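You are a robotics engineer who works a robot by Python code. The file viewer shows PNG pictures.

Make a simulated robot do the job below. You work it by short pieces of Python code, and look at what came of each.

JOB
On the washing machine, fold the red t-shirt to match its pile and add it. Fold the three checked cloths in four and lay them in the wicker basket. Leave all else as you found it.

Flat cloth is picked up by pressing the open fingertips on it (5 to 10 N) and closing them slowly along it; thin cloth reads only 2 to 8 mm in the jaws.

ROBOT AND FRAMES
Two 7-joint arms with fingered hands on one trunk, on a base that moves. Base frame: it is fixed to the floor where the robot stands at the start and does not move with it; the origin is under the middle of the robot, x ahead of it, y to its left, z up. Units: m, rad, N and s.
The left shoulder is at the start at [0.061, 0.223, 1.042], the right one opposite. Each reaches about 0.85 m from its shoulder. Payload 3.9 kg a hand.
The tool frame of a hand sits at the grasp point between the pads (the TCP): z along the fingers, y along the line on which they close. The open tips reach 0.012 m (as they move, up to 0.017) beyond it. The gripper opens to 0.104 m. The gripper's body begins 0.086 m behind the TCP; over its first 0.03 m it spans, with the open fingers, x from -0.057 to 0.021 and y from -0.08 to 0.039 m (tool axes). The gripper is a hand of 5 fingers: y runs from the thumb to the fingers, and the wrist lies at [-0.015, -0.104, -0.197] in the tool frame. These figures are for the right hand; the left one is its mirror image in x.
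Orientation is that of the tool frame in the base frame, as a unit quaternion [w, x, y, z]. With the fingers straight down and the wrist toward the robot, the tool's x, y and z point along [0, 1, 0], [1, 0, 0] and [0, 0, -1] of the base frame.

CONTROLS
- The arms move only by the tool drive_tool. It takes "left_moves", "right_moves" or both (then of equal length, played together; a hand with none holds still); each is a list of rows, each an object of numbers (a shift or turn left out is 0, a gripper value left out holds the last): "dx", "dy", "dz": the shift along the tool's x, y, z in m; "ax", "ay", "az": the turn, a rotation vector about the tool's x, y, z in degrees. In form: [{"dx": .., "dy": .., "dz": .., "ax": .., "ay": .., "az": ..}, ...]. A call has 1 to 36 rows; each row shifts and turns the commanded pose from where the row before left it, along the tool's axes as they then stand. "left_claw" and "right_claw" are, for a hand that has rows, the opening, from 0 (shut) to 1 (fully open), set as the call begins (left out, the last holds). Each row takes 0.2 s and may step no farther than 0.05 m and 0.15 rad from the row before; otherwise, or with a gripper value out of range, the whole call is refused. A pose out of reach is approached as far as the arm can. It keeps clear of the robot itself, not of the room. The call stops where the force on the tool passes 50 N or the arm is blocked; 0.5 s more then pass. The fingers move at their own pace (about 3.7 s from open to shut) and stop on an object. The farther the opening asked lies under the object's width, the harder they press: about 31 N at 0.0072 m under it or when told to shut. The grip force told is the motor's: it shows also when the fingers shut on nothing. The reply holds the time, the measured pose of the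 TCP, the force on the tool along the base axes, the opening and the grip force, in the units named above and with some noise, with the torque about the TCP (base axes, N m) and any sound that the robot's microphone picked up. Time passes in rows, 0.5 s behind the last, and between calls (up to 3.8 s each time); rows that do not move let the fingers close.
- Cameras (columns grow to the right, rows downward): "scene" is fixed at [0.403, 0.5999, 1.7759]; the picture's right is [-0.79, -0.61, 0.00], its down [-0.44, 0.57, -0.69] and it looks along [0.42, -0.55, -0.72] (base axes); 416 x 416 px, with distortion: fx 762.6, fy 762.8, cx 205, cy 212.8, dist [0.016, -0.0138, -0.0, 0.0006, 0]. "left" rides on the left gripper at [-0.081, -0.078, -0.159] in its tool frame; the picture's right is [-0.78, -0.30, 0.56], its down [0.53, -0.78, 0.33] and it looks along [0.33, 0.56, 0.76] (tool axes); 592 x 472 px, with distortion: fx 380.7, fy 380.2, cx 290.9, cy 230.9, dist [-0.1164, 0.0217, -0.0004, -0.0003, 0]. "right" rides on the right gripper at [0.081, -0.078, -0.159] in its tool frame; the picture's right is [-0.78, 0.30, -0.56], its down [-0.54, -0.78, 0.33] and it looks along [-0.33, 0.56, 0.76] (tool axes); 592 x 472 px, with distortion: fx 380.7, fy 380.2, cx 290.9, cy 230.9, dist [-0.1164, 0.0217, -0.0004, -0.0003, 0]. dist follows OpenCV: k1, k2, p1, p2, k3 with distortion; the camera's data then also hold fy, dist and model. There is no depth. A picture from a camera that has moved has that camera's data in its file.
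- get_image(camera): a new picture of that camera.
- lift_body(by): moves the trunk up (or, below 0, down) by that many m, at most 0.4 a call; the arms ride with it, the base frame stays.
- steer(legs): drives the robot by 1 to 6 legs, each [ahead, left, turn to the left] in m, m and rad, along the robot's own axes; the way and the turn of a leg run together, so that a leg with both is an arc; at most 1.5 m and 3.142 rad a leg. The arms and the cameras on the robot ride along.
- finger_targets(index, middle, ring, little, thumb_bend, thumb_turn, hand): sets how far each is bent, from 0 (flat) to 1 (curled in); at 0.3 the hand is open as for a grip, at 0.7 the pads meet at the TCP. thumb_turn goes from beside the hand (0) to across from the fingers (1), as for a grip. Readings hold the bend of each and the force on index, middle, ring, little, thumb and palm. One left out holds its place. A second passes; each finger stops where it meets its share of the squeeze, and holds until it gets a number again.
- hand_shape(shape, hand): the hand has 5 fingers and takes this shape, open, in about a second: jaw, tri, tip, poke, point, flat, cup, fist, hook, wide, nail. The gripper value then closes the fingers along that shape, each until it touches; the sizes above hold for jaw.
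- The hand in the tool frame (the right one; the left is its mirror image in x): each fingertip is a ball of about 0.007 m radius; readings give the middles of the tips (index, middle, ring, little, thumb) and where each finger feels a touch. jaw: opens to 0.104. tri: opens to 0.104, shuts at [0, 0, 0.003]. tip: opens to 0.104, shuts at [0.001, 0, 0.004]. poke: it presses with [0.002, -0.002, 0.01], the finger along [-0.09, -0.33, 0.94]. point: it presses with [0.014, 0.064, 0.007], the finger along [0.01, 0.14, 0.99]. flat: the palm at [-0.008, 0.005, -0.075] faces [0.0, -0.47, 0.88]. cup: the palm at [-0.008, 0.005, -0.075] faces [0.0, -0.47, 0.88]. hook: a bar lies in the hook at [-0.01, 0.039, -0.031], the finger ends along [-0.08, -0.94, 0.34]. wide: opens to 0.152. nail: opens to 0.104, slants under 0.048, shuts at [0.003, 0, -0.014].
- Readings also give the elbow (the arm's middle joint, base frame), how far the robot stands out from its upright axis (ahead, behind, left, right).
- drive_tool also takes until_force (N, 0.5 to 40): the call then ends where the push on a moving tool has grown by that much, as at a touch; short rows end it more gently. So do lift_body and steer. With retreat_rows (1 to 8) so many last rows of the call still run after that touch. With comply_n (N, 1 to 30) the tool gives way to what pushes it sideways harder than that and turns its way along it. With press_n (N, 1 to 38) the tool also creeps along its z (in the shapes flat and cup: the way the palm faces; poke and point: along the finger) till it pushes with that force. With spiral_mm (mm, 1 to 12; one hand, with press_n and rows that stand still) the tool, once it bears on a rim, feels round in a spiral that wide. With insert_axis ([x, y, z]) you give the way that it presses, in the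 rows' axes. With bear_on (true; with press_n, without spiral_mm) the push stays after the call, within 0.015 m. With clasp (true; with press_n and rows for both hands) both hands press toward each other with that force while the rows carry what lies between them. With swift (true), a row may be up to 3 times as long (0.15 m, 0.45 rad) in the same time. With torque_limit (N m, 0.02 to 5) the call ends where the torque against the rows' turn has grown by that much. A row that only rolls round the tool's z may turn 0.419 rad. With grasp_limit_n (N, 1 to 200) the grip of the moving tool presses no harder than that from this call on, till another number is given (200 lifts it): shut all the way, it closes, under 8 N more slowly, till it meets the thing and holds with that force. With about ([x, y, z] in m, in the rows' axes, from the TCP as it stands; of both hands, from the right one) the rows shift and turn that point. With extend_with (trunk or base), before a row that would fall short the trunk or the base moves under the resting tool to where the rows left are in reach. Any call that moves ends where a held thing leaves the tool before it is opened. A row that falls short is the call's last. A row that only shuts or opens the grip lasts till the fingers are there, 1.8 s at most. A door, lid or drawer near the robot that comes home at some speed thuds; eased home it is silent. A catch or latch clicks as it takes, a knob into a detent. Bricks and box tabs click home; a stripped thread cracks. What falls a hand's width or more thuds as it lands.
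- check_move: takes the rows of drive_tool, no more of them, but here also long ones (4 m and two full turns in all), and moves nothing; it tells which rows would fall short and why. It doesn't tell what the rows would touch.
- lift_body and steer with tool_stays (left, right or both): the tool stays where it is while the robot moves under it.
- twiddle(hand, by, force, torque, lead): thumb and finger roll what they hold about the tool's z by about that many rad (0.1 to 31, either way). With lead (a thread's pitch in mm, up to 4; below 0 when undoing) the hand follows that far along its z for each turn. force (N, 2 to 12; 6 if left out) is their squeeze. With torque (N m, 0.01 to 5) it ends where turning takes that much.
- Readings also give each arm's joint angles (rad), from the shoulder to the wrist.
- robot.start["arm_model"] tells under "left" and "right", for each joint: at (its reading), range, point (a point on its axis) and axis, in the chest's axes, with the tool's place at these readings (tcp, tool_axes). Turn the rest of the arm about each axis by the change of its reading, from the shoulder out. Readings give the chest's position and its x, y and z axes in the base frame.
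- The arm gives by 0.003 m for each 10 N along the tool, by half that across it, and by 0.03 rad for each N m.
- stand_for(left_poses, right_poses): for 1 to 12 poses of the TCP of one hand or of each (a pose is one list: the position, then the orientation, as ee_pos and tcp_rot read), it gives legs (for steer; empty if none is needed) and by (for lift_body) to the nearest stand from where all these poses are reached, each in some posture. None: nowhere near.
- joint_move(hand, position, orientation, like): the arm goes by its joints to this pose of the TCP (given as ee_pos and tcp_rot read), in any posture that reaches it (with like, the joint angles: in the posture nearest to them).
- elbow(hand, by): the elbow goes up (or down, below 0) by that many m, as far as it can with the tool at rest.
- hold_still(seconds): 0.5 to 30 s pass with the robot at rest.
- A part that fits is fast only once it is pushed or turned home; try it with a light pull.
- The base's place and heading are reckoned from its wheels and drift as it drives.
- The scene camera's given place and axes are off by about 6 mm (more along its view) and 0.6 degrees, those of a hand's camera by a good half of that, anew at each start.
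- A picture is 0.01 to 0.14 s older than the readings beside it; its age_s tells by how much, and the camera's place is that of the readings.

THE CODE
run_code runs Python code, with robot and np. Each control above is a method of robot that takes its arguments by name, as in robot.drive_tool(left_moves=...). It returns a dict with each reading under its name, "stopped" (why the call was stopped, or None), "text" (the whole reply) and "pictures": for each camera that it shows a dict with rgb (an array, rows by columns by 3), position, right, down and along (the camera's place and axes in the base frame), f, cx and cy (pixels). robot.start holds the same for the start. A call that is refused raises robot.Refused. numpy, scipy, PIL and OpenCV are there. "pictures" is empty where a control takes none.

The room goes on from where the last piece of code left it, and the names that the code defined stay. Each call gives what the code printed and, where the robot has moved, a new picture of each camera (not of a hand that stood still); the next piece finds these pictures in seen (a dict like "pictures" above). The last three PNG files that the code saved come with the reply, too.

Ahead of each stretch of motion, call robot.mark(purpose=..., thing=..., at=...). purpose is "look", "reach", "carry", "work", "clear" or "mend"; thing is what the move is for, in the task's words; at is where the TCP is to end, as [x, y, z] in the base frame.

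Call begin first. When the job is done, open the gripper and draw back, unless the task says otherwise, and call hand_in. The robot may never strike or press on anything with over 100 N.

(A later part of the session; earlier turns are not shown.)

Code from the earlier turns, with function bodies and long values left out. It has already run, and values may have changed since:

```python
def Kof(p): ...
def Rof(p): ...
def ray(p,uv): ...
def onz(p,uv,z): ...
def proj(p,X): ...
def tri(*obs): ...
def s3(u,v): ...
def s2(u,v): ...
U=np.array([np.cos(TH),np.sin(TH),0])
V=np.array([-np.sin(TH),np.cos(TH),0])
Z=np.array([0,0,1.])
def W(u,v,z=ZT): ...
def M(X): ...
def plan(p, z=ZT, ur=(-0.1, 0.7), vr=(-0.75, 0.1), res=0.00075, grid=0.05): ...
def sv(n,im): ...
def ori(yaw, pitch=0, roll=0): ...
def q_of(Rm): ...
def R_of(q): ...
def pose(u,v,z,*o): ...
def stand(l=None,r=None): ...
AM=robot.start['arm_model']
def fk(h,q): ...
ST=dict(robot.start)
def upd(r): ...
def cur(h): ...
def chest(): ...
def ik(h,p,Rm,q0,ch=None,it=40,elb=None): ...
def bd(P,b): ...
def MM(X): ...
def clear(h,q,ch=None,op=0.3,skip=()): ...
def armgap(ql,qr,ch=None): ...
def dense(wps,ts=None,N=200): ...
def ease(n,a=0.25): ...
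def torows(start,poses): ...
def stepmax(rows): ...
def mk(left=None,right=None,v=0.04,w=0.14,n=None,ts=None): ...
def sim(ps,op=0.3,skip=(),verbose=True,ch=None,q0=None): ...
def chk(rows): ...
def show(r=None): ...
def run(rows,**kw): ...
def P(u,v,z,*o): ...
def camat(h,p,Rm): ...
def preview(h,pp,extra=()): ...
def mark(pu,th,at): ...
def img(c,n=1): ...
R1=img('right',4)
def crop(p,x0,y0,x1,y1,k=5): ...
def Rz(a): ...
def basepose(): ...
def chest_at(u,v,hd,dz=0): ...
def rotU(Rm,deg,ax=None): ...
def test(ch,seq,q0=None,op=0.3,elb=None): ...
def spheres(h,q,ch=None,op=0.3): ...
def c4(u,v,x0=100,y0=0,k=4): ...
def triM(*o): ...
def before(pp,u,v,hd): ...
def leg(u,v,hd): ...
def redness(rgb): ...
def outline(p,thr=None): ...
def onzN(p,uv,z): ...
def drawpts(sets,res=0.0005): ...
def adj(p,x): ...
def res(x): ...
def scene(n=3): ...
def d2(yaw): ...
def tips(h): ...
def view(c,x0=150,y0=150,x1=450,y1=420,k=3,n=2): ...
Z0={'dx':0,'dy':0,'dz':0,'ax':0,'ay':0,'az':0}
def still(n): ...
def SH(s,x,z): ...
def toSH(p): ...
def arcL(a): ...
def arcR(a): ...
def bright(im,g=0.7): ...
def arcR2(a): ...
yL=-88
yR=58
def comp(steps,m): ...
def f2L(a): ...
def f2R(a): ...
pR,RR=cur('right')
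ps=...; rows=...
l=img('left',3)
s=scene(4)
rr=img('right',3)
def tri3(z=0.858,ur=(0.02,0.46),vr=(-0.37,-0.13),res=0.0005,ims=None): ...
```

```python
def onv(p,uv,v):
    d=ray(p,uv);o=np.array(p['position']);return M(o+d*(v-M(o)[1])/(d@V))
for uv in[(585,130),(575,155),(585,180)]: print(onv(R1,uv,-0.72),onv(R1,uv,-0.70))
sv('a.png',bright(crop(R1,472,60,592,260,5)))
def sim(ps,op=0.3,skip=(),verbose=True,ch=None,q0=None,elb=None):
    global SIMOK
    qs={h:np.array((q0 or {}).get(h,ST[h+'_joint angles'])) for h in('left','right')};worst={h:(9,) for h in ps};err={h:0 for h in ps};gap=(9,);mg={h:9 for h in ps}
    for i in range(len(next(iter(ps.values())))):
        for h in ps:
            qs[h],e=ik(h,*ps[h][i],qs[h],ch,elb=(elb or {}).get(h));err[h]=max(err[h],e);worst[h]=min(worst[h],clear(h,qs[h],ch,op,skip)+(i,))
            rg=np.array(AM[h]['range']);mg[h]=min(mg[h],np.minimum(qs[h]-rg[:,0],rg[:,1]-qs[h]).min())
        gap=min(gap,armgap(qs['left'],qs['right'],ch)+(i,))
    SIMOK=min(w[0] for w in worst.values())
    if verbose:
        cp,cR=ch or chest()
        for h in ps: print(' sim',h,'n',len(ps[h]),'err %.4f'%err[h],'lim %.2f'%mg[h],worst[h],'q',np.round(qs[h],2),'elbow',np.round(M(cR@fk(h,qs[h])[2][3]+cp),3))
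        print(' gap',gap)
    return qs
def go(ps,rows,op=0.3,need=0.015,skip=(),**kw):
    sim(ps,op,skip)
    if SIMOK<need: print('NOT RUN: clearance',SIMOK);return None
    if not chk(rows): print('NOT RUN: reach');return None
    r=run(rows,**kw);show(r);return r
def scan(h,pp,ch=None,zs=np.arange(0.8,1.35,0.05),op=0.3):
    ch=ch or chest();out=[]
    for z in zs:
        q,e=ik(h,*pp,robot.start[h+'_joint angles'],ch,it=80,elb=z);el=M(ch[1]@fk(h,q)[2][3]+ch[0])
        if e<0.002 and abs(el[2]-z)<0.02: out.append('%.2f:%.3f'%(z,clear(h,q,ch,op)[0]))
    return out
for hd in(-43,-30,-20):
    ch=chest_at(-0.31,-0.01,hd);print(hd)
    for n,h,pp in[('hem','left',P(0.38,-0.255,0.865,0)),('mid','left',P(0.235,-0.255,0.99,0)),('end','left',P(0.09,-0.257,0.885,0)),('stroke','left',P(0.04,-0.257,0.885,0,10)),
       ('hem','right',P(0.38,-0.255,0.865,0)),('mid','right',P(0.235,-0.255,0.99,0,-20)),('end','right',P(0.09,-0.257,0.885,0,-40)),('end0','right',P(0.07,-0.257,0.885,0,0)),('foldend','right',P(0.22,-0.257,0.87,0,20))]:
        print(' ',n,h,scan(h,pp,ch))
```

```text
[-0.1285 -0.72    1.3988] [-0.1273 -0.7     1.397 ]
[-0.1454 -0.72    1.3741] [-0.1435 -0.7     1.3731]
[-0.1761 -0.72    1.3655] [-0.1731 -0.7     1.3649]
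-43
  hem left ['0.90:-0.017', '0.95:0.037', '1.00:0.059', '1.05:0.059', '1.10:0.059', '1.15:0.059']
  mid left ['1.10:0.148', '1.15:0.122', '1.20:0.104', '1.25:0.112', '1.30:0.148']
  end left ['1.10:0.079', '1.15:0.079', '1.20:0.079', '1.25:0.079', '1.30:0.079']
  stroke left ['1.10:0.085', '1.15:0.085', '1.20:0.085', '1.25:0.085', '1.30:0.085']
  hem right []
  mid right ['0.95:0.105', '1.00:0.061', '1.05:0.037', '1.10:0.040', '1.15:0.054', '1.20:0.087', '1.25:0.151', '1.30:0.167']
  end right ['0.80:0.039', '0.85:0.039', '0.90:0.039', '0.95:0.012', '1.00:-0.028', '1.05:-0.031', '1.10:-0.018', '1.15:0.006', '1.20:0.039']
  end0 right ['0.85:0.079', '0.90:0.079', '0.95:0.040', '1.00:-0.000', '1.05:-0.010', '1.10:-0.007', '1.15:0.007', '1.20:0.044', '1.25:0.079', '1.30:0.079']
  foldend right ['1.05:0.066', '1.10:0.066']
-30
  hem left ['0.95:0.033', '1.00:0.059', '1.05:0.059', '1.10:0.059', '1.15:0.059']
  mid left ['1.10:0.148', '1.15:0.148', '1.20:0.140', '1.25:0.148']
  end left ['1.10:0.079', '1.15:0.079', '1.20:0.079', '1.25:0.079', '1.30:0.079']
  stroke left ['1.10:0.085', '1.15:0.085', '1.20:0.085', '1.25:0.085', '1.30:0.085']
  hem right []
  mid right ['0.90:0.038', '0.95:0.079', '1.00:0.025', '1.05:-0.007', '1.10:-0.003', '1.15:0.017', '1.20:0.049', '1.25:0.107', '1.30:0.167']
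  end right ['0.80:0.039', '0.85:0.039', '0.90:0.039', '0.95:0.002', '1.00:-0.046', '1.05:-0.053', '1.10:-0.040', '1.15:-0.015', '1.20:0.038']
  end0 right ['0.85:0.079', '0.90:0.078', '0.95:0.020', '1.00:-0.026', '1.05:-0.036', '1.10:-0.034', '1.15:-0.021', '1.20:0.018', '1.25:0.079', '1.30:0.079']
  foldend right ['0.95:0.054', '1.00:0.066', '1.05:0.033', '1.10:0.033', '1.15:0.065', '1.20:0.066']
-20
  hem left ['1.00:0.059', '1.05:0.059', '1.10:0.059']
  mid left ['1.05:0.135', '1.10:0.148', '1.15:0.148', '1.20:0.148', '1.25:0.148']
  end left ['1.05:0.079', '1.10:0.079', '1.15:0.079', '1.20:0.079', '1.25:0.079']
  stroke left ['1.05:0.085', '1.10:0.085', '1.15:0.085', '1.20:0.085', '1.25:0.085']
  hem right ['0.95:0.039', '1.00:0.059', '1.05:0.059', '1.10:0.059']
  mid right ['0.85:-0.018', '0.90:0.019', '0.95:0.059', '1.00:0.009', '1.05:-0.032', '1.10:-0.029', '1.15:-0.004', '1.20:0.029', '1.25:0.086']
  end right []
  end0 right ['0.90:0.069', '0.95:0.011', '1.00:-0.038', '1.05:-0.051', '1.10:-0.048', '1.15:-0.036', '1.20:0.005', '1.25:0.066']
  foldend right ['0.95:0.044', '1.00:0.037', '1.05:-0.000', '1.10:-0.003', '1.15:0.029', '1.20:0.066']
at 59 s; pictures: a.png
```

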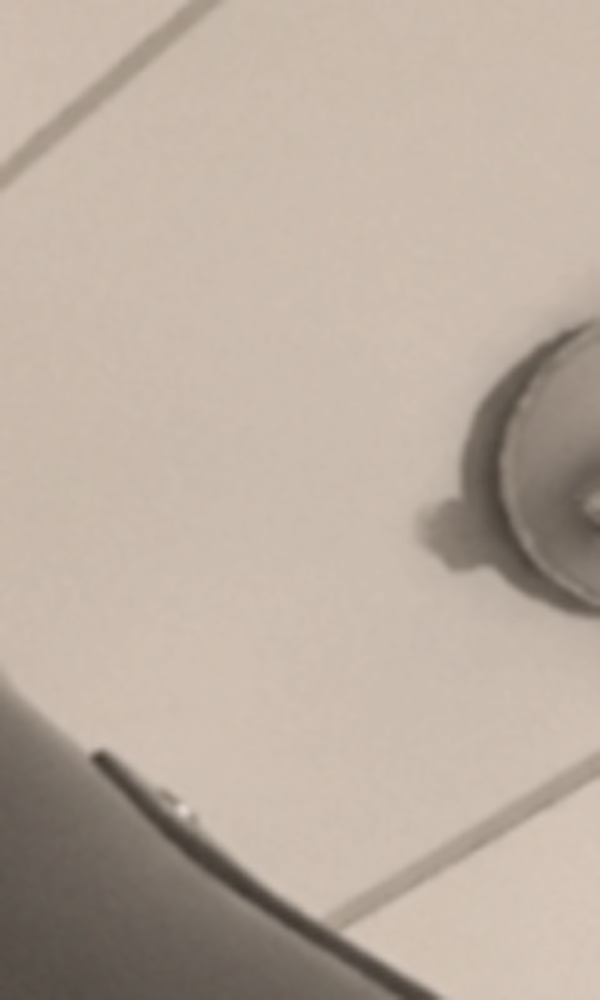

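```python
mark('mend','red t-shirt',cur('right')[0])
r=upd(robot.elbow(hand='right',by=-0.13));show(r)
park=P(0.17,-0.46,0.90,8,-45)
ps,rows=mk(right=[(W(0.14,-0.34,0.925),rotU(ori(25,-25),25)),park],v=0.03)
sim(ps,0.3);chk(rows)
l=img('left',3);rr=img('right',3)
sv('a.png',bright(crop(l,290,200,490,460,4)));sv('b.png',bright(crop(rr,70,190,370,472,3)))
```

```text
t 61.2 stopped None
  left M [ 0.3703 -0.2507  0.9225] F [0.0, 0.0, 0.2] w 0.0207 g 0.1 ff [0.0, 0.0, 0.1, 0.1, 0.1, 0.0] elb [0.213 0.131 0.991] q [ 1.47  0.84 -0.89  1.3   1.51 -1.17 -0.33] (0.048, 'sink', 'elbow')
  right M [ 0.1296 -0.2977  0.9342] F [-0.2, -0.1, -0.1] w 0.0262 g 0.1 ff [0.0, 0.1, 0.1, 0.0, 0.1, 0.1] elb [-0.193 -0.414  0.905] q [ 1.27  0.02 -0.51  1.3   1.42 -1.6  -0.33] (-0.0, 'shelf1', 'fore')
  > the right forearm leant on something, up to 5 N
  > stops so far: 1
 sim right n 12 err 0.0002 lim 0.43 (-0.006, 'shelf1', 'fore', 1) q [ 0.89  0.16 -0.31  1.55  1.07 -0.89 -0.55] elbow [-0.277 -0.401  0.809]
 gap (0.173, 'fing', 'fing', 0)
 check: ['every row is in reach']
at 61 s; pictures: scene, a.png, b.png
```

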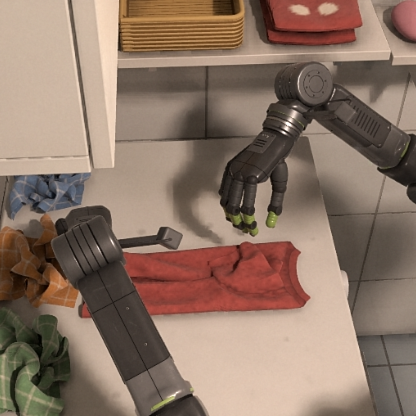

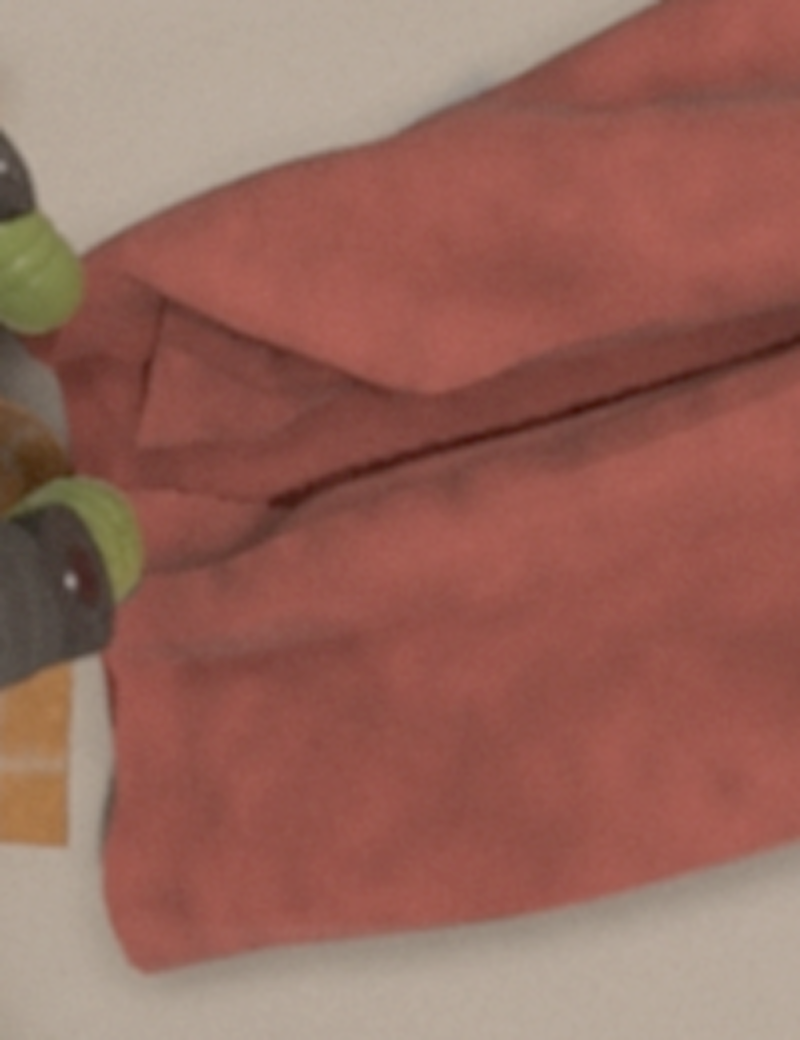

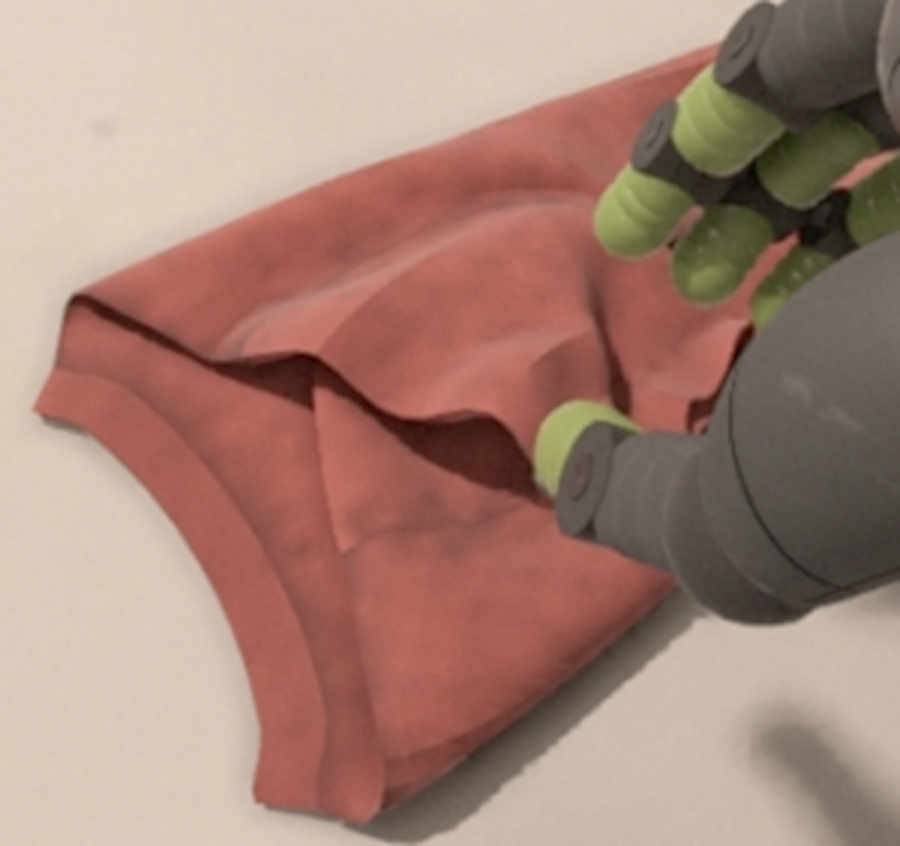

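```python
park=P(0.19,-0.45,0.895,8,-42)
ps,rows=mk(right=[(W(0.145,-0.30,0.925),rotU(ori(26,-16),14)),P(0.175,-0.35,0.905,18,-38),park],v=0.03)
qs=sim(ps,0.3)
q=np.array(ST['right_joint angles'])
cl=[]
for pp in ps['right']: q,e=ik('right',*pp,q);cl.append(clear('right',q))
print(cl)
if min(c[0] for c in cl)>=0 and min(c[0] for c in cl[3:])>0.015 and chk(rows):
    mark('clear','red t-shirt',park[0])
    r=run(rows);show(r)
```

```text
sim right n 14 err 0.0001 lim 0.42 (0.002, 'shelf1', 'fore', 0) q [ 0.96  0.16 -0.4   1.49  1.03 -0.87 -0.48] elbow [-0.266 -0.41   0.823]
 gap (0.171, 'cam', 'fing', 2)
[(0.002, 'shelf1', 'fore'), (0.009, 'shelf1', 'fore'), (0.018, 'shelf1', 'fore'), (0.028, 'shelf1', 'fore'), (0.036, 'shelf1', 'fore'), (0.042, 'shelf1', 'fore'), (0.048, 'shelf1', 'fore'), (0.053, 'shelf1', 'fore'), (0.058, 'shelf1', 'fore'), (0.058, 'machine', 'thumbbase'), (0.053, 'machine', 'thumbbase'), (0.049, 'machine', 'thumbbase'), (0.048, 'machine', 'thumbbase'), (0.047, 'machine', 'thumbbase')]
 check: ['every row is in reach']
t 65.1 stopped None
  left M [ 0.3701 -0.2509  0.9226] F [0.1, -0.3, 0.1] w 0.0207 g 0.2 ff [0.1, 0.0, 0.0, 0.1, 0.0, 0.1] elb [0.213 0.131 0.991] q [ 1.47  0.84 -0.89  1.3   1.51 -1.17 -0.33] (0.049, 'sink', 'elbow')
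  right M [ 0.1903 -0.449   0.8944] F [0.2, 0.1, 0.1] w 0.0262 g 0.1 ff [0.1, 0.0, 0.1, 0.1, 0.0, 0.0] elb [-0.29  -0.446  0.847] q [ 1.03  0.3  -0.61  1.5   1.12 -0.71 -0.35] (0.048, 'machine', 'thumbbase')
  > right joints allow a turn about the tool's z of: [1.571, -2.443]
  > stops so far: 1
at 65 s; pictures: scene, right
```

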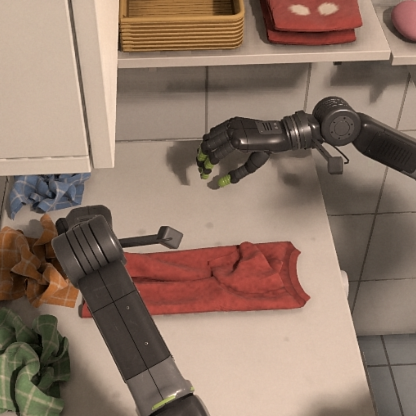

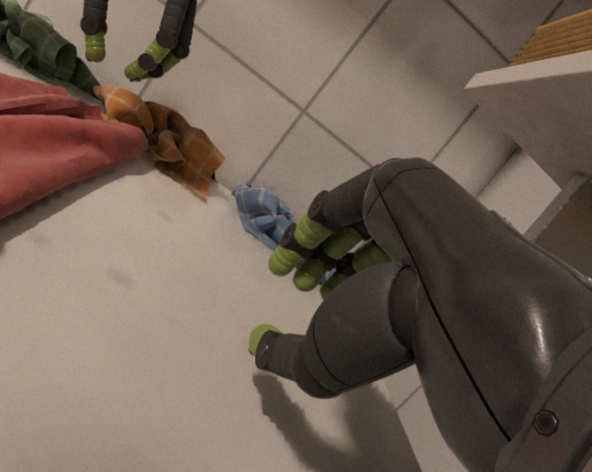

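```python
rr=img('right',3);b0=bright(crop(rr,0,40,200,240,3))
def bytip(h,i,X,Rm):  # TCP pose that puts fingertip i at X
    return X-Rm@np.array(ST[h+'_fingertips'][i]),Rm
Rs=ori(-86,14)
wp=[bytip('left',1,W(0.352,-0.274,0.892),Rs),bytip('left',1,W(0.352,-0.276,0.8655),Rs),bytip('left',1,W(0.352,-0.311,0.8645),Rs),bytip('left',1,W(0.352,-0.312,0.895),Rs),P(0.36,-0.255,0.935,-45,0)]
ps,rows=mk(left=wp,v=0.03,ts=[0,3,6,11,13,18],n=20)
mark('work','red t-shirt',wp[2][0])
r=go(ps,rows,op=0.2)
l=img('left',3);s=scene(4);rr=img('right',3)
sv('a.png',tri3(ims=(l,s)));sv('b.png',np.hstack([b0,bright(crop(rr,0,40,200,240,3))]))
```

```text
sim left n 26 err 0.0002 lim 0.48 (0.054, 'sink', 'elbow', 0) q [ 1.64  0.76 -1.1   1.42  1.09 -1.39  0.54] elbow [0.218 0.101 1.024]
 gap (0.146, 'knuck', 'tip', 14)
 check: ['every row is in reach']
t 70.7 stopped None
  left M [ 0.3597 -0.2554  0.9347] F [0.1, -0.2, 0.1] w 0.0207 g 0.1 ff [0.1, 0.0, 0.1, 0.0, 0.0, 0.0] elb [0.216 0.102 1.021] q [ 1.63  0.77 -1.08  1.44  1.07 -1.4   0.54] (0.088, 'sink', 'elbow')
  right M [ 0.1903 -0.4492  0.8944] F [-0.2, 0.2, 0.0] w 0.0262 g 0.0 ff [0.0, 0.1, 0.0, 0.0, 0.1, 0.0] elb [-0.29  -0.447  0.847] q [ 1.03  0.3  -0.61  1.5   1.12 -0.71 -0.35] (0.047, 'machine', 'thumbbase')
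  > left joints allow a turn about the tool's z of: [1.396, -1.92]
  > stops so far: 1
at 71 s; pictures: scene, left, a.png, b.png
```

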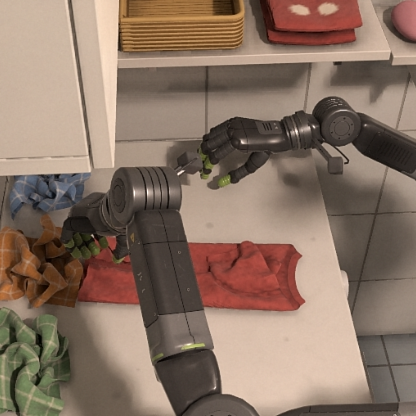

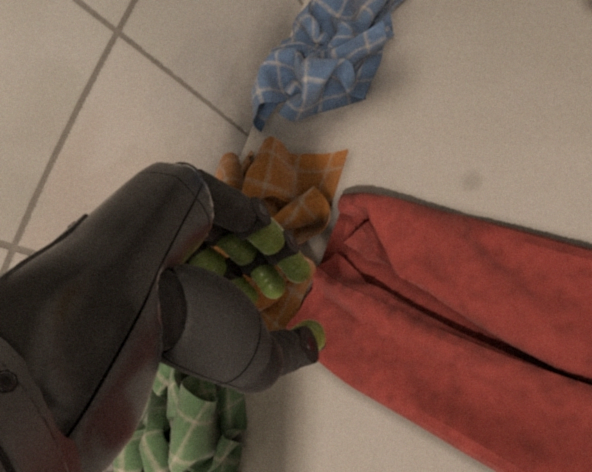

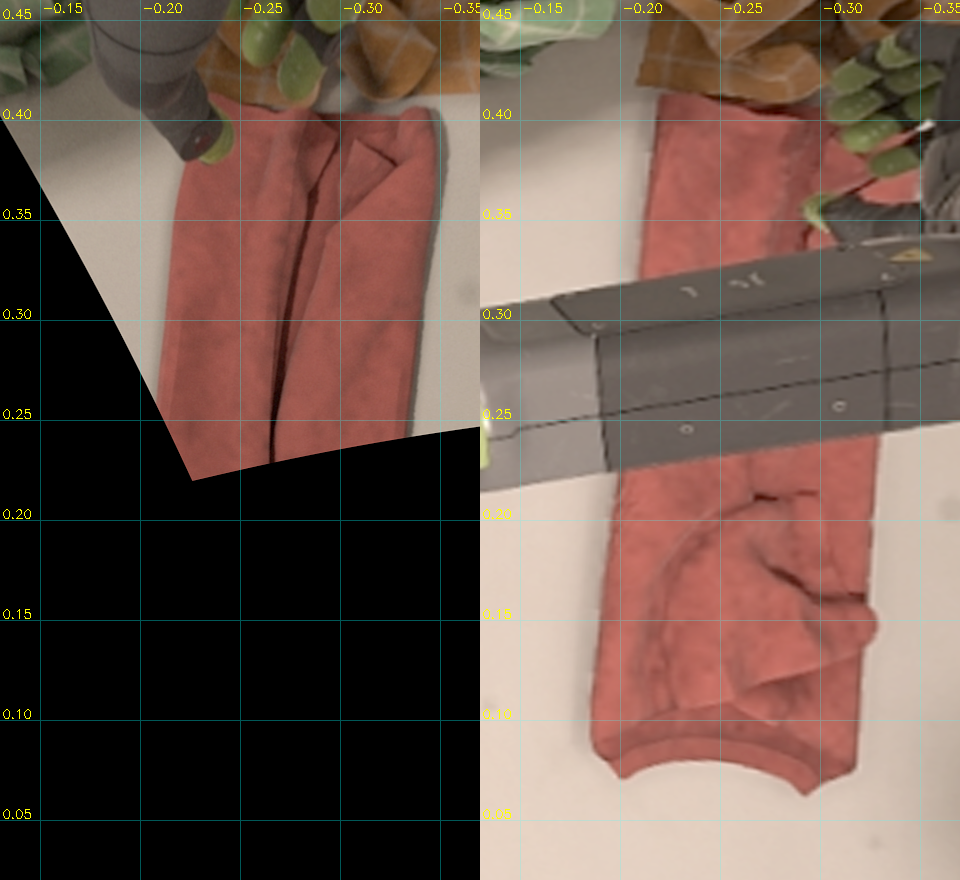

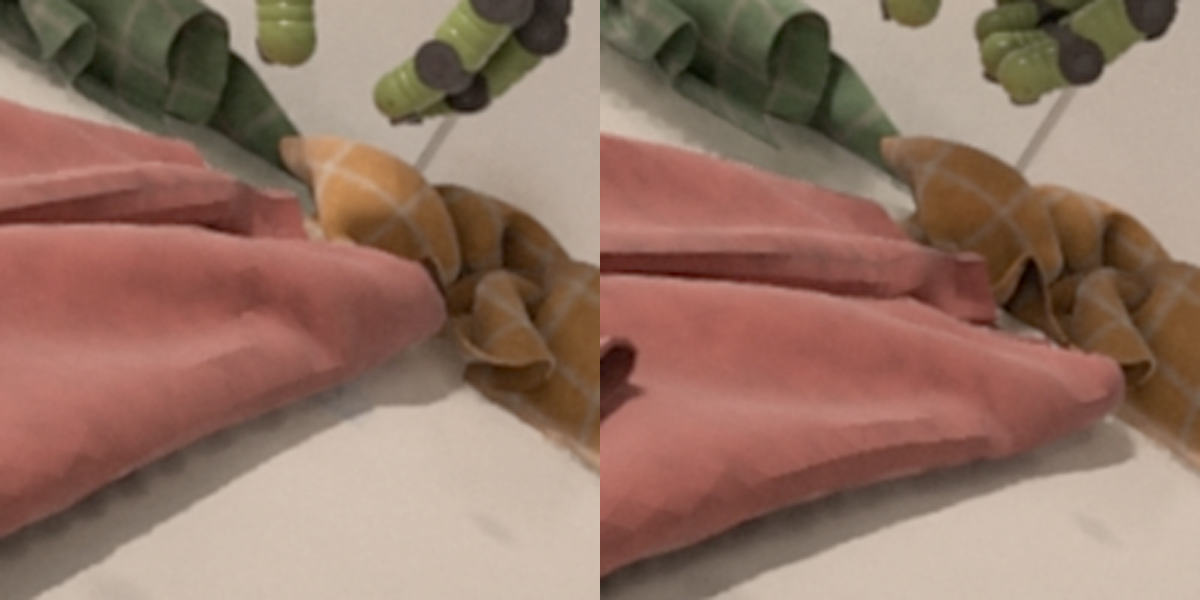

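```python
yS=-5.3
hl=P(0.371,-0.2795,0.874,yS,-1.5);hr=P(0.180,-0.268,0.876,45,-30)
ps,rows=mk(left=[P(0.367,-0.275,0.915,-12,-1.5),hl],right=[P(0.178,-0.30,0.915,38,-36),hr],v=0.03,w=0.11,ts=[0,2,3])
mark('reach','red t-shirt',hl[0])
r=go(ps,rows,op=0.34,left_claw=0.345,right_claw=0.08)
print(tips('left'),tips('right'))
sv('a.png',np.hstack([bright(view('left',k=2)),bright(view('right',k=2))]))
```

```text
sim left n 12 err 0.0001 lim 0.37 (0.067, 'machine', 'thumbbase', 11) q [ 1.59  0.56 -1.21  1.31  0.71 -1.62  1.26] elbow [0.207 0.036 1.003]
 sim right n 12 err 0.0002 lim 0.52 (0.037, 'shelf1', 'fore', 4) q [ 1.18  0.12 -0.79  1.38  1.52 -1.08 -0.71] elbow [-0.222 -0.424  0.877]
 gap (0.073, 'cam', 'knuck', 8)
 check: ['every row is in reach']
t 73.4 stopped None
  left M [ 0.371  -0.2783  0.8741] F [0.2, -0.1, 0.0] w 0.0357 g 0.1 ff [0.0, 0.0, 0.0, 0.0, 0.0, 0.0] elb [0.207 0.039 1.007] q [ 1.6   0.57 -1.22  1.32  0.72 -1.62  1.27] (0.069, 'machine', 'thumbbase')
  right M [ 0.1798 -0.2679  0.8757] F [0.1, -0.1, 0.0] w 0.0092 g 0.1 ff [0.0, 0.0, 0.0, 0.0, 0.0, 0.1] elb [-0.224 -0.423  0.876] q [ 1.17  0.12 -0.78  1.39  1.52 -1.09 -0.71] (0.043, 'machine', 'thumbbase')
  > left joints allow a turn about the tool's z of: [1.92, -1.047]
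  > right joints allow a turn about the tool's z of: [3.665, -1.396]
  > stops so far: 1
[[ 0.3958 -0.286   0.8702]
 [ 0.3967 -0.2708  0.871 ]
 [ 0.3982 -0.253   0.8747]
 [ 0.4028 -0.2383  0.8868]
 [ 0.3444 -0.2764  0.8699]] [[ 0.1838 -0.2552  0.8776]
 [ 0.196  -0.2673  0.8779]
 [ 0.2073 -0.2804  0.8815]
 [ 0.2138 -0.2927  0.8931]
 [ 0.1733 -0.2744  0.8671]]
at 73 s; pictures: scene, right, left, a.png
```

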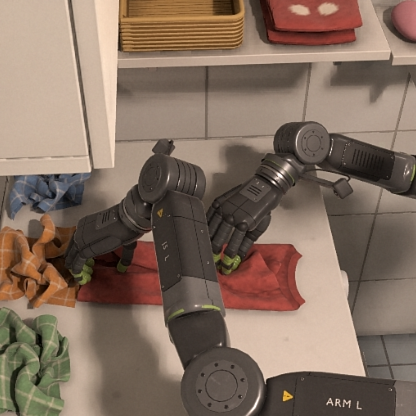

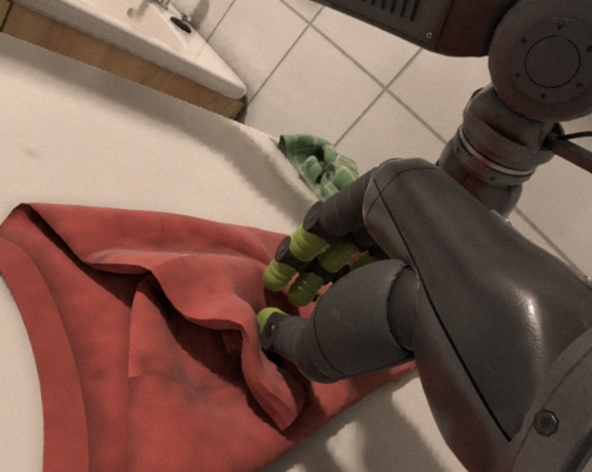

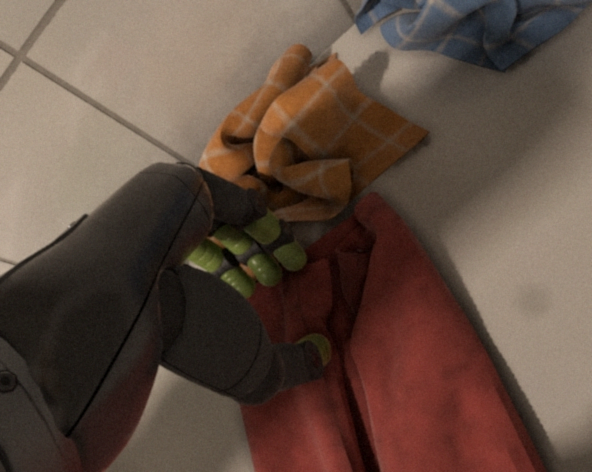

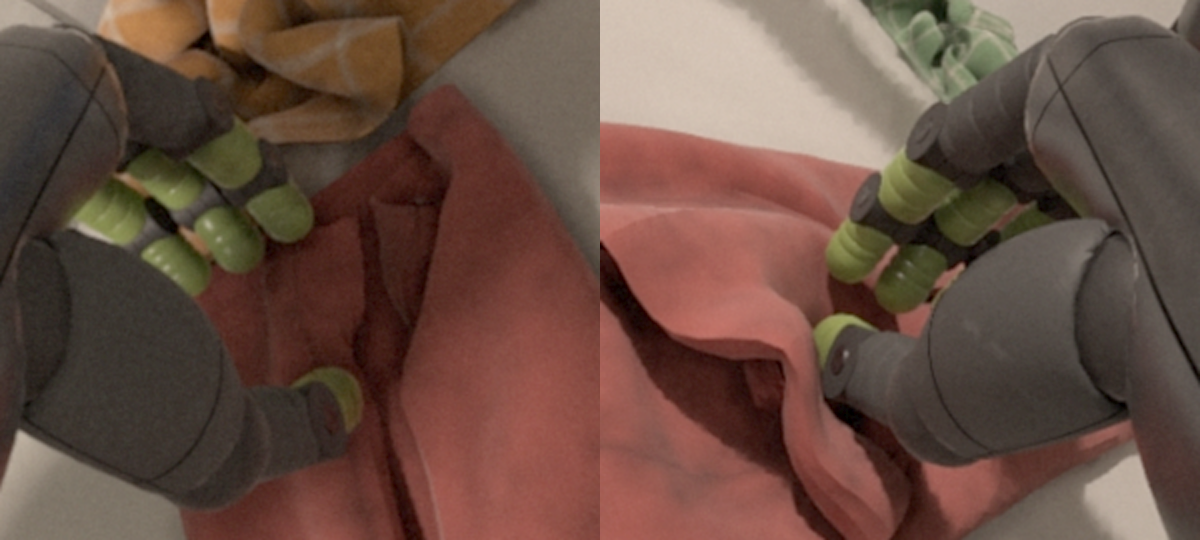

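```python
r=run({'left':[dict(Z0,dy=-0.004,dx=-0.003),dict(Z0,dy=-0.002,dx=-0.002)]+still(4),'right':still(6)},press_n=6,grasp_limit_n=12);show(r)
print(tips('left')[[0,1,4]],tips('right')[[0,1,4]])
if ST['left_wrist_force'][2]>3.5:
    mark('work','red t-shirt',cur('left')[0])
    r=run({'left':comp([-0.007,-0.005,-0.004],8)},press_n=7,left_claw=0);show(r)
print(ST['left_fingertips'],ST['left_bend'])
sv('a.png',np.hstack([bright(view('left',200,150,450,400,k=3)),bright(view('right',180,150,430,400,k=3))]))
```

```text
t 75.1 stopped None
  left M [ 0.3644 -0.2831  0.8645] F [-0.4, 0.3, 5.4] w 0.036 g 0.1 ff [0.0, 0.0, 0.0, 0.0, 0.0, 0.0] elb [0.205 0.037 1.001] q [ 1.58  0.56 -1.23  1.33  0.7  -1.61  1.29] (0.059, 'machine', 'thumbbase')
  right M [ 0.1826 -0.2645  0.8707] F [-0.1, -0.3, 4.5] w 0.0088 g 0.0 ff [0.1, 0.1, 0.0, 0.1, 0.0, 0.0] elb [-0.222 -0.419  0.874] q [ 1.16  0.1  -0.79  1.37  1.51 -1.08 -0.72] (0.038, 'machine', 'thumbbase')
  > left joints allow a turn about the tool's z of: [2.094, -1.047]
  > right joints allow a turn about the tool's z of: [3.316, -1.396]
  > stops so far: 1
[[ 0.3893 -0.2908  0.8608]
 [ 0.3902 -0.2756  0.8614]
 [ 0.3378 -0.2812  0.8602]] [[ 0.1866 -0.2518  0.8726]
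 [ 0.1988 -0.2639  0.8729]
 [ 0.1771 -0.2706  0.8642]]
t 77.2 stopped None
  left M [ 0.3486 -0.2822  0.8653] F [0.1, 0.4, 6.7] w 0.0 g 12.1 ff [0.1, 0.1, 0.0, 0.0, 0.0, 0.1] elb [0.206 0.037 0.999] q [ 1.57  0.56 -1.22  1.39  0.7  -1.66  1.32] (0.06, 'machine', 'thumbbase')
  right M [ 0.1831 -0.2642  0.8711] F [0.5, 1.3, 5.9] w 0.0109 g 6.0 ff [0.1, 0.0, 0.1, 0.1, 0.1, 0.1] elb [-0.222 -0.419  0.874] q [ 1.16  0.1  -0.79  1.37  1.52 -1.08 -0.73] (0.038, 'machine', 'thumbbase')
  > left joints allow a turn about the tool's z of: [2.094, -1.222]
  > stops so far: 1
[[-0.0057, 0.0057, 0.0055], [0.0104, 0.0053, 0.0041], [0.0267, -0.0002, 0.0009], [0.0428, 0.0018, -0.0118], [0.0012, -0.0113, 0.0032]] [0.69, 0.7, 0.72, 0.72, 0.7, 1.0]
at 78 s; pictures: scene, right, left, a.png
```

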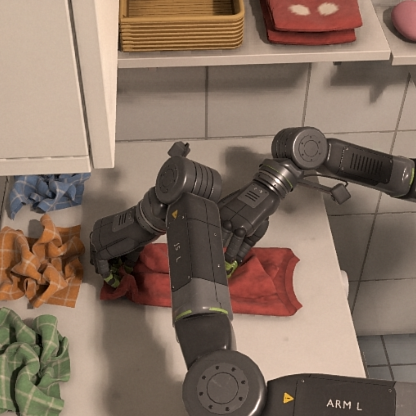

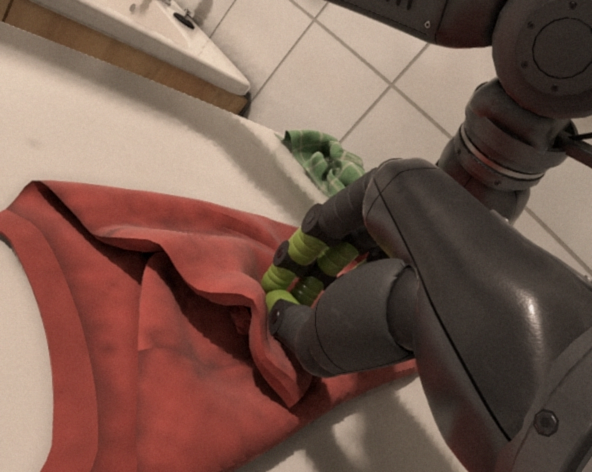

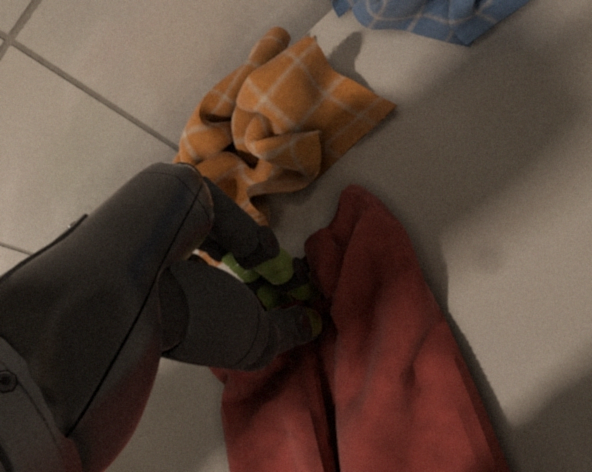

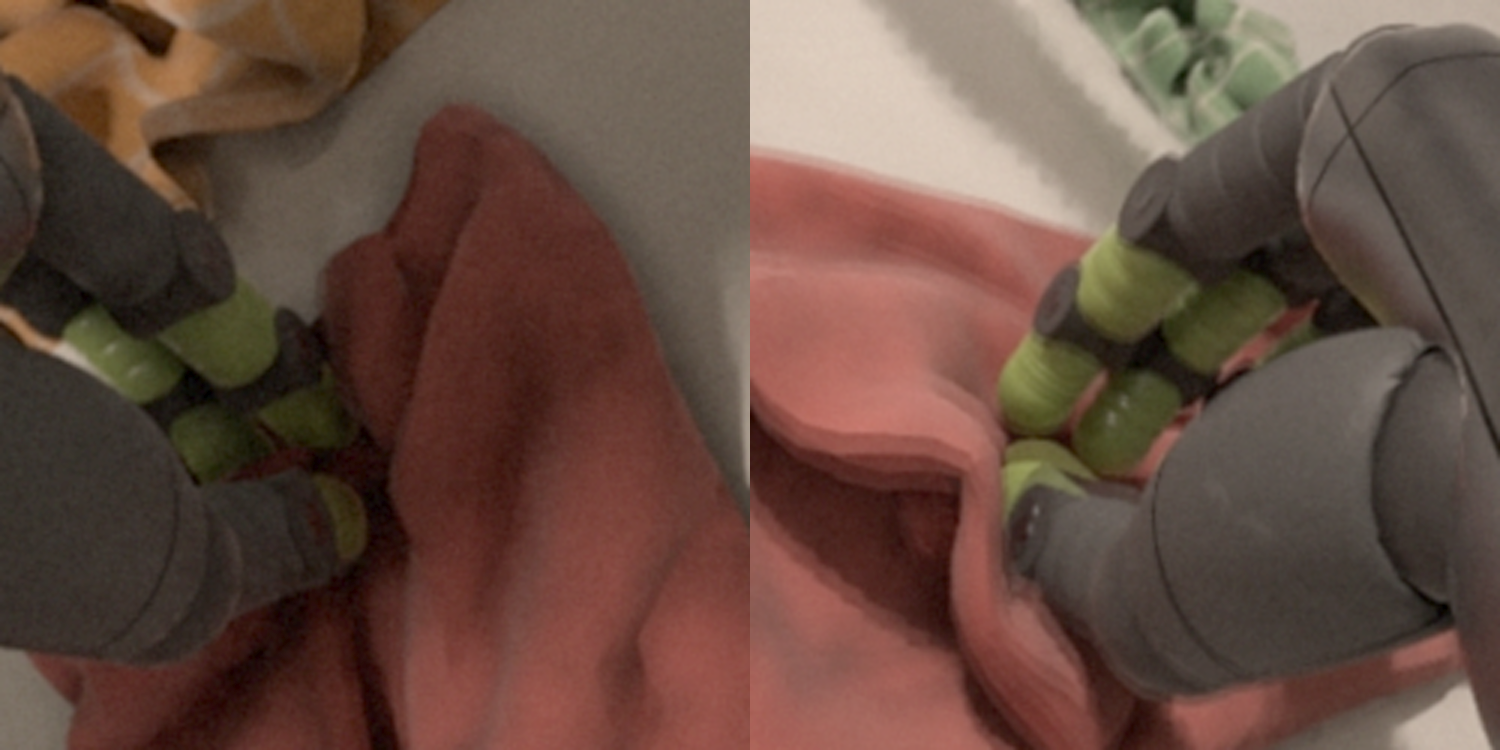

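```python
s=scene(2);sv('b.png',bright(plan(s,z=0.858,ur=(0.02,0.46),vr=(-0.37,-0.13),res=0.0005)))
p0=M(cur('left')[0]);aS=d2(-4.5);fc=np.array([0.243,-0.268])
def f3(a):
    t=np.radians(a);uv=fc+aS*0.106*np.cos(t);return P(uv[0],uv[1]-0.0055*max(0,1-a/60),0.865+0.102*np.sin(t)+0.025*(a/180)**2,yS,-1.5-12*min(a,90)/90)
ps,rows=mk(left=[f3(a) for a in(22,45,68,90)],v=0.022)
mark('work','red t-shirt',f3(180)[0])
r=go(ps,rows,op=0)
s=scene(3);sv('a.png',bright(crop(s,60,170,320,370,4)))
```

```text
sim left n 10 err 0.0005 lim 0.02 (0.064, 'machine', 'thumbbase', 0) q [ 1.83  0.56 -1.36  1.81  0.79 -1.99  1.62] elbow [0.207 0.034 1.07 ]
 gap (0.025, 'tip', 'knuck', 9)
 check: ['every row is in reach']
t 80.3 stopped None
  left M [ 0.2436 -0.2674  0.9704] F [0.2, 0.0, 0.1] w 0.0 g 12.6 ff [0.0, 0.1, 0.1, 0.1, 0.0, 0.1] elb [0.206 0.037 1.076] q [ 1.85  0.57 -1.39  1.82  0.81 -1.97  1.64] (0.14, 'shelf1', 'cam')
  right M [ 0.183  -0.2645  0.8684] F [-0.2, 0.7, 2.4] w 0.0065 g 1.3 ff [0.1, 0.1, 0.1, 0.1, 0.0, 0.1] elb [-0.222 -0.419  0.873] q [ 1.16  0.1  -0.79  1.37  1.51 -1.08 -0.73] (0.036, 'machine', 'thumbbase')
  > left joints allow a turn about the tool's z of: [4.014, -1.745]
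  > stops so far: 1
at 81 s; pictures: scene, left, b.png, a.png
```

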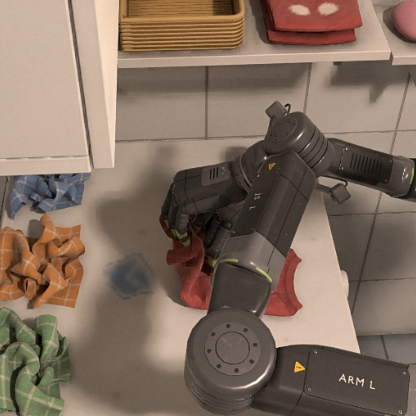

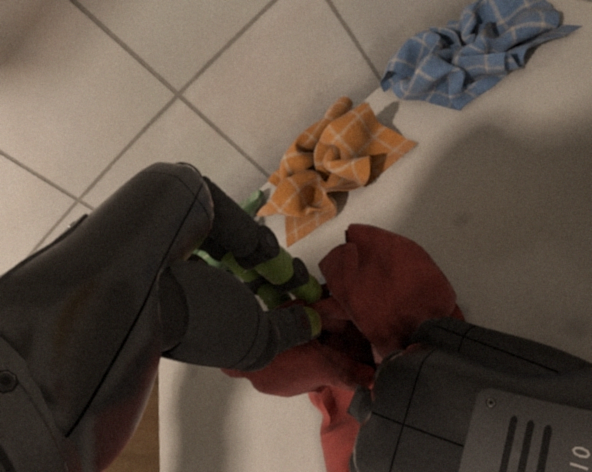

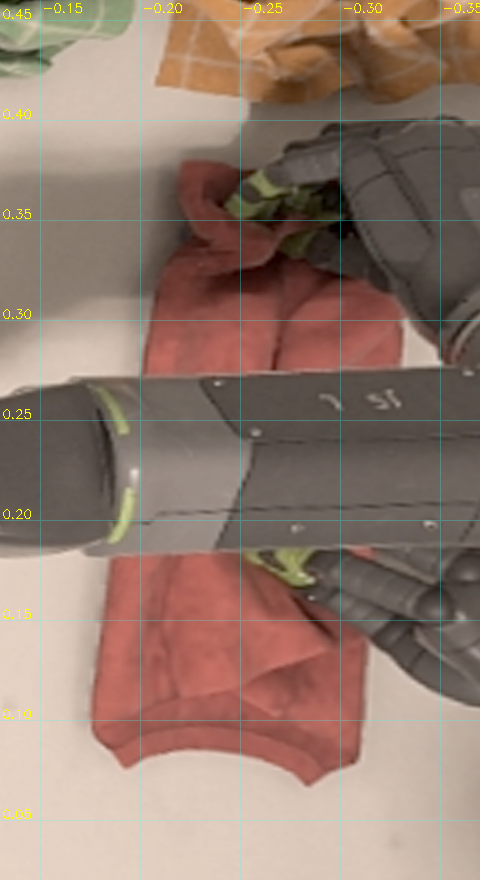

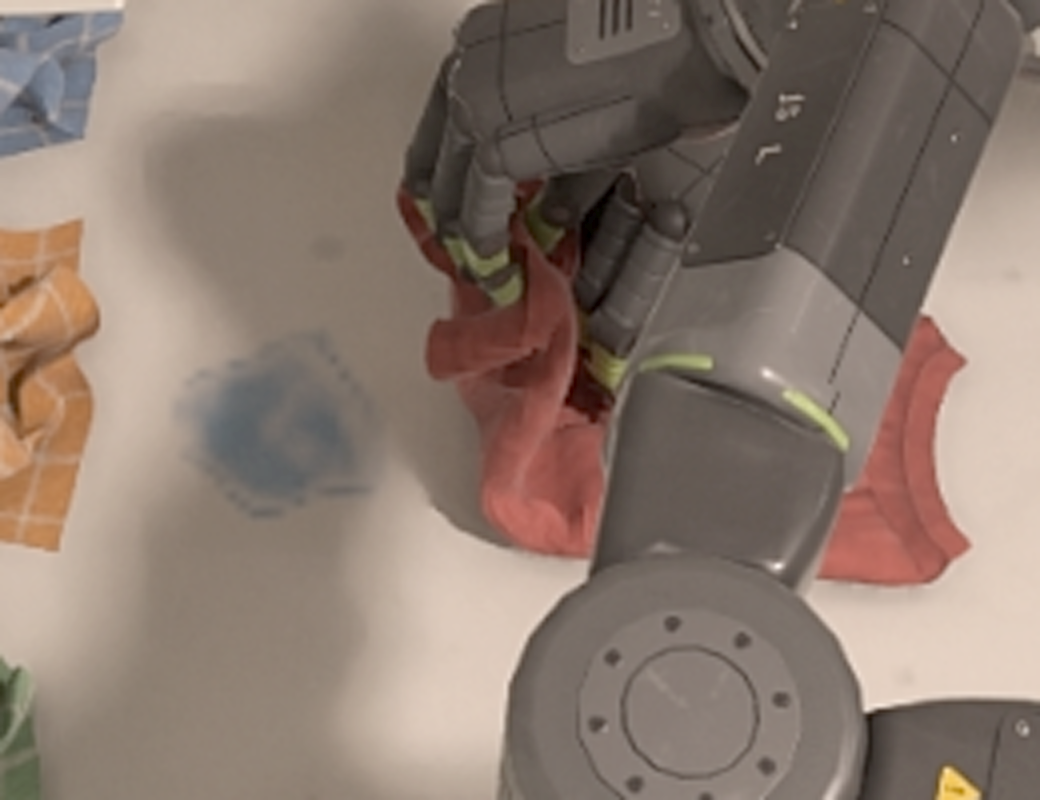

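```python
aS=d2(-7);fc=np.array([0.246,-0.260])
def f3(a):
    t=np.radians(a);uv=fc+aS*0.106*np.cos(t);return P(uv[0],uv[1],0.865+0.096*np.sin(t)+0.028*(a/180)**2,-7,-13.5-14*(a-90)/90)
pR,RR=cur('right');pL,RL=cur('left')
park=P(0.17,-0.45,0.90,15,-42)
ps,rows=mk(left=[(pL+0.0005*V,RL),f3(105),f3(140),f3(180)],right=[(pR+0.018*Z-0.03*V-0.005*U,ori(42,-33)),P(0.172,-0.38,0.90,28,-40),P(0.17,-0.445,0.90,16,-42),park],v=0.035,ts=[0,3,6,10,15],n=16)
r=go(ps,rows,op=0)
s=scene(3);sv('a.png',bright(crop(s,60,170,320,370,4)))
```

```text
sim left n 18 err 0.0002 lim 0.02 (0.062, 'machine', 'thumbbase', 17) q [ 2.11  0.32 -2.    2.16  0.94 -1.99  2.38] elbow [ 0.168 -0.028  1.145]
 sim right n 18 err 0.0002 lim 0.50 (0.036, 'machine', 'thumbbase', 0) q [ 1.04  0.34 -0.58  1.47  1.37 -0.79 -0.57] elbow [-0.298 -0.455  0.853]
 gap (0.027, 'tip', 'knuck', 0)
 check: ['every row is in reach']
t 82.5 stopped stopped in row 6 (right hand): the held thing left the tool; the commanded pose is now the measured one
  left M [ 0.2372 -0.2647  0.9691] F [0.1, 0.0, -0.1] w 0.0 g 12.1 ff [0.1, 0.0, 0.0, 0.1, 0.1, 0.0] elb [0.203 0.046 1.112] q [ 2.    0.58 -1.57  1.85  0.94 -1.89  1.74] (0.144, 'shelf1', 'cam')
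  right M [ 0.1757 -0.3246  0.8931] F [0.0, 0.1, 0.2] w 0.0071 g 0.0 ff [0.0, 0.0, 0.0, 0.0, 0.0, 0.0] elb [-0.25  -0.437  0.867] q [ 1.13  0.2  -0.69  1.43  1.53 -1.02 -0.7 ] (0.042, 'shelf1', 'fore')
  > left joints allow a turn about the tool's z of: [4.189, -1.745]
  > right joints allow a turn about the tool's z of: [2.269, -2.094]
  > stops so far: 1
  > stopped in row 6 (right hand): the held thing left the tool; the commanded pose is now the measured one
at 83 s; pictures: scene, right, left, a.png
```

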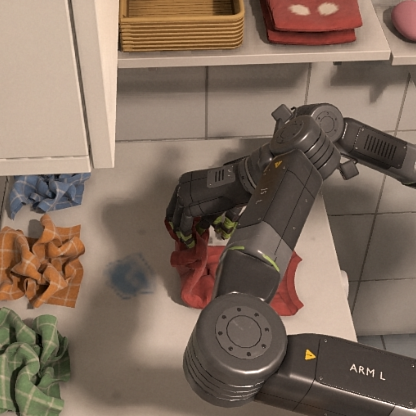

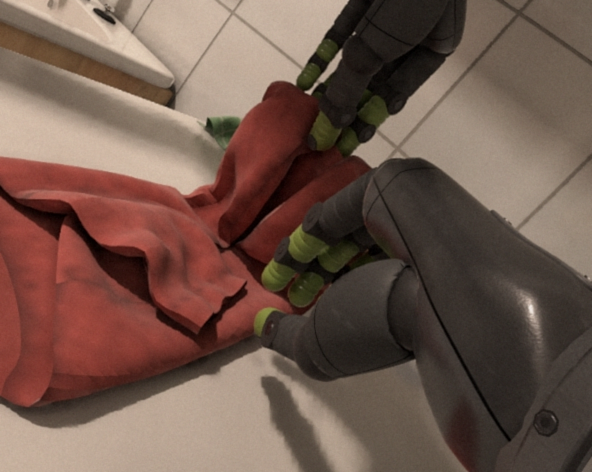

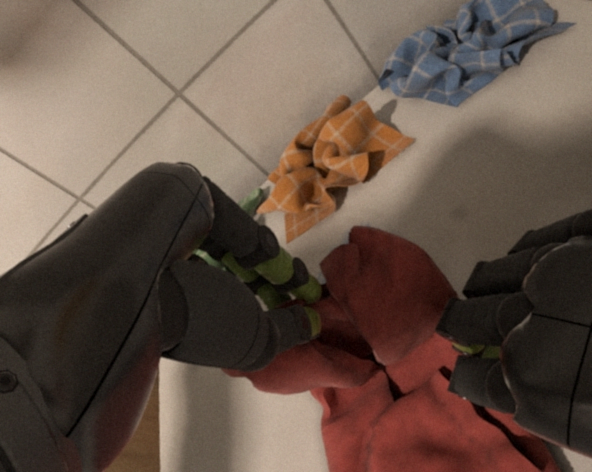

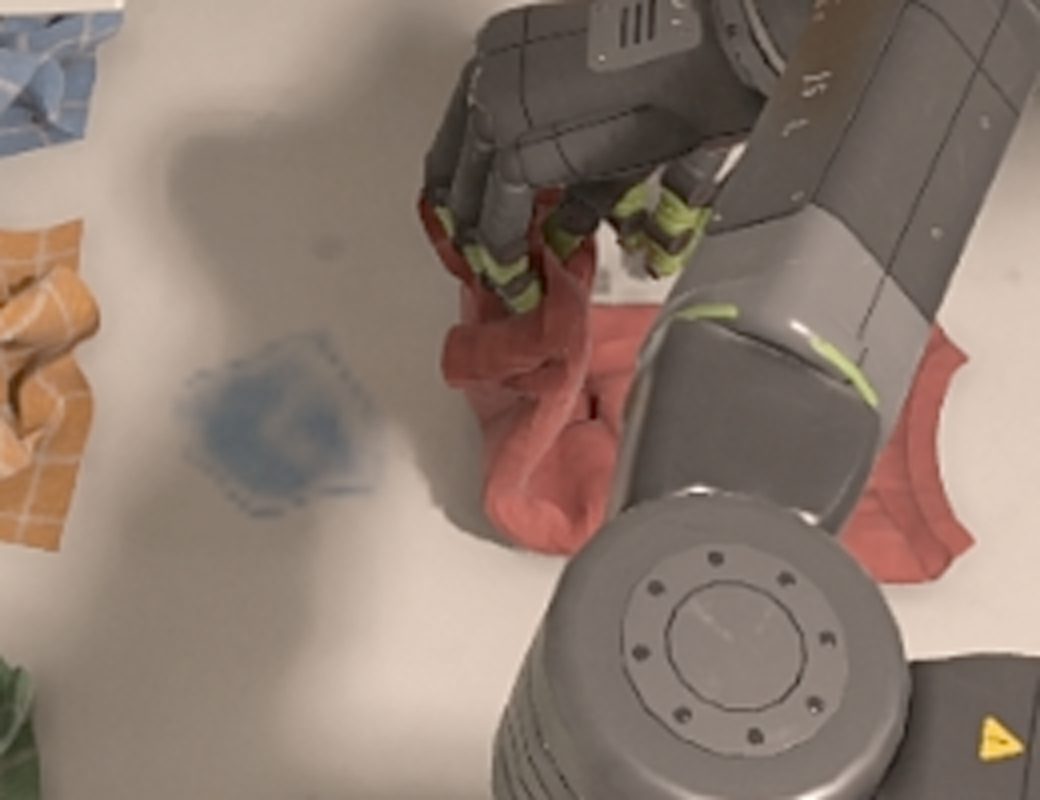

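```python
park=P(0.16,-0.42,0.905,30,-38)
ps,rows=mk(left=[f3(118),f3(150),f3(180)],right=[P(0.168,-0.385,0.90,34,-37),P(0.162,-0.415,0.904,31,-38),park],v=0.022,ts=[0,3,6,9],n=10)
r=go(ps,rows,op=0,right_claw=0.25)
s=scene(3);sv('a.png',bright(crop(s,60,170,320,370,4)))
```

```text
sim left n 11 err 0.0002 lim 0.02 (0.062, 'machine', 'thumbbase', 10) q [ 2.11  0.32 -2.    2.17  0.94 -1.99  2.38] elbow [ 0.168 -0.028  1.146]
 sim right n 11 err 0.0002 lim 0.61 (0.027, 'shelf2', 'fore', 8) q [ 1.14  0.3  -0.58  1.35  1.6  -1.03 -0.79] elbow [-0.276 -0.46   0.873]
 gap (0.058, 'tip', 'fing', 0)
 check: ['every row is in reach']
t 85.7 stopped None
  left M [ 0.1408 -0.247   0.8932] F [-0.2, -0.4, 0.1] w 0.0 g 12.6 ff [0.0, 0.1, 0.1, 0.1, 0.0, 0.0] elb [ 0.139 -0.036  1.194] q [ 2.28  0.24 -2.15  2.17  1.07 -1.83  2.48] (0.063, 'machine', 'thumbbase')
  right M [ 0.1596 -0.42    0.9049] F [-0.1, 0.4, 0.0] w 0.0252 g 0.1 ff [0.0, 0.0, 0.0, 0.1, 0.1, 0.0] elb [-0.277 -0.46   0.873] q [ 1.14  0.3  -0.58  1.35  1.6  -1.03 -0.78] (0.025, 'shelf2', 'fore')
  > left joints allow a turn about the tool's z of: [1.571, -0.698]
  > right joints allow a turn about the tool's z of: [3.84, -1.396]
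  > stops so far: 1
at 86 s; pictures: scene, right, left, a.png
```

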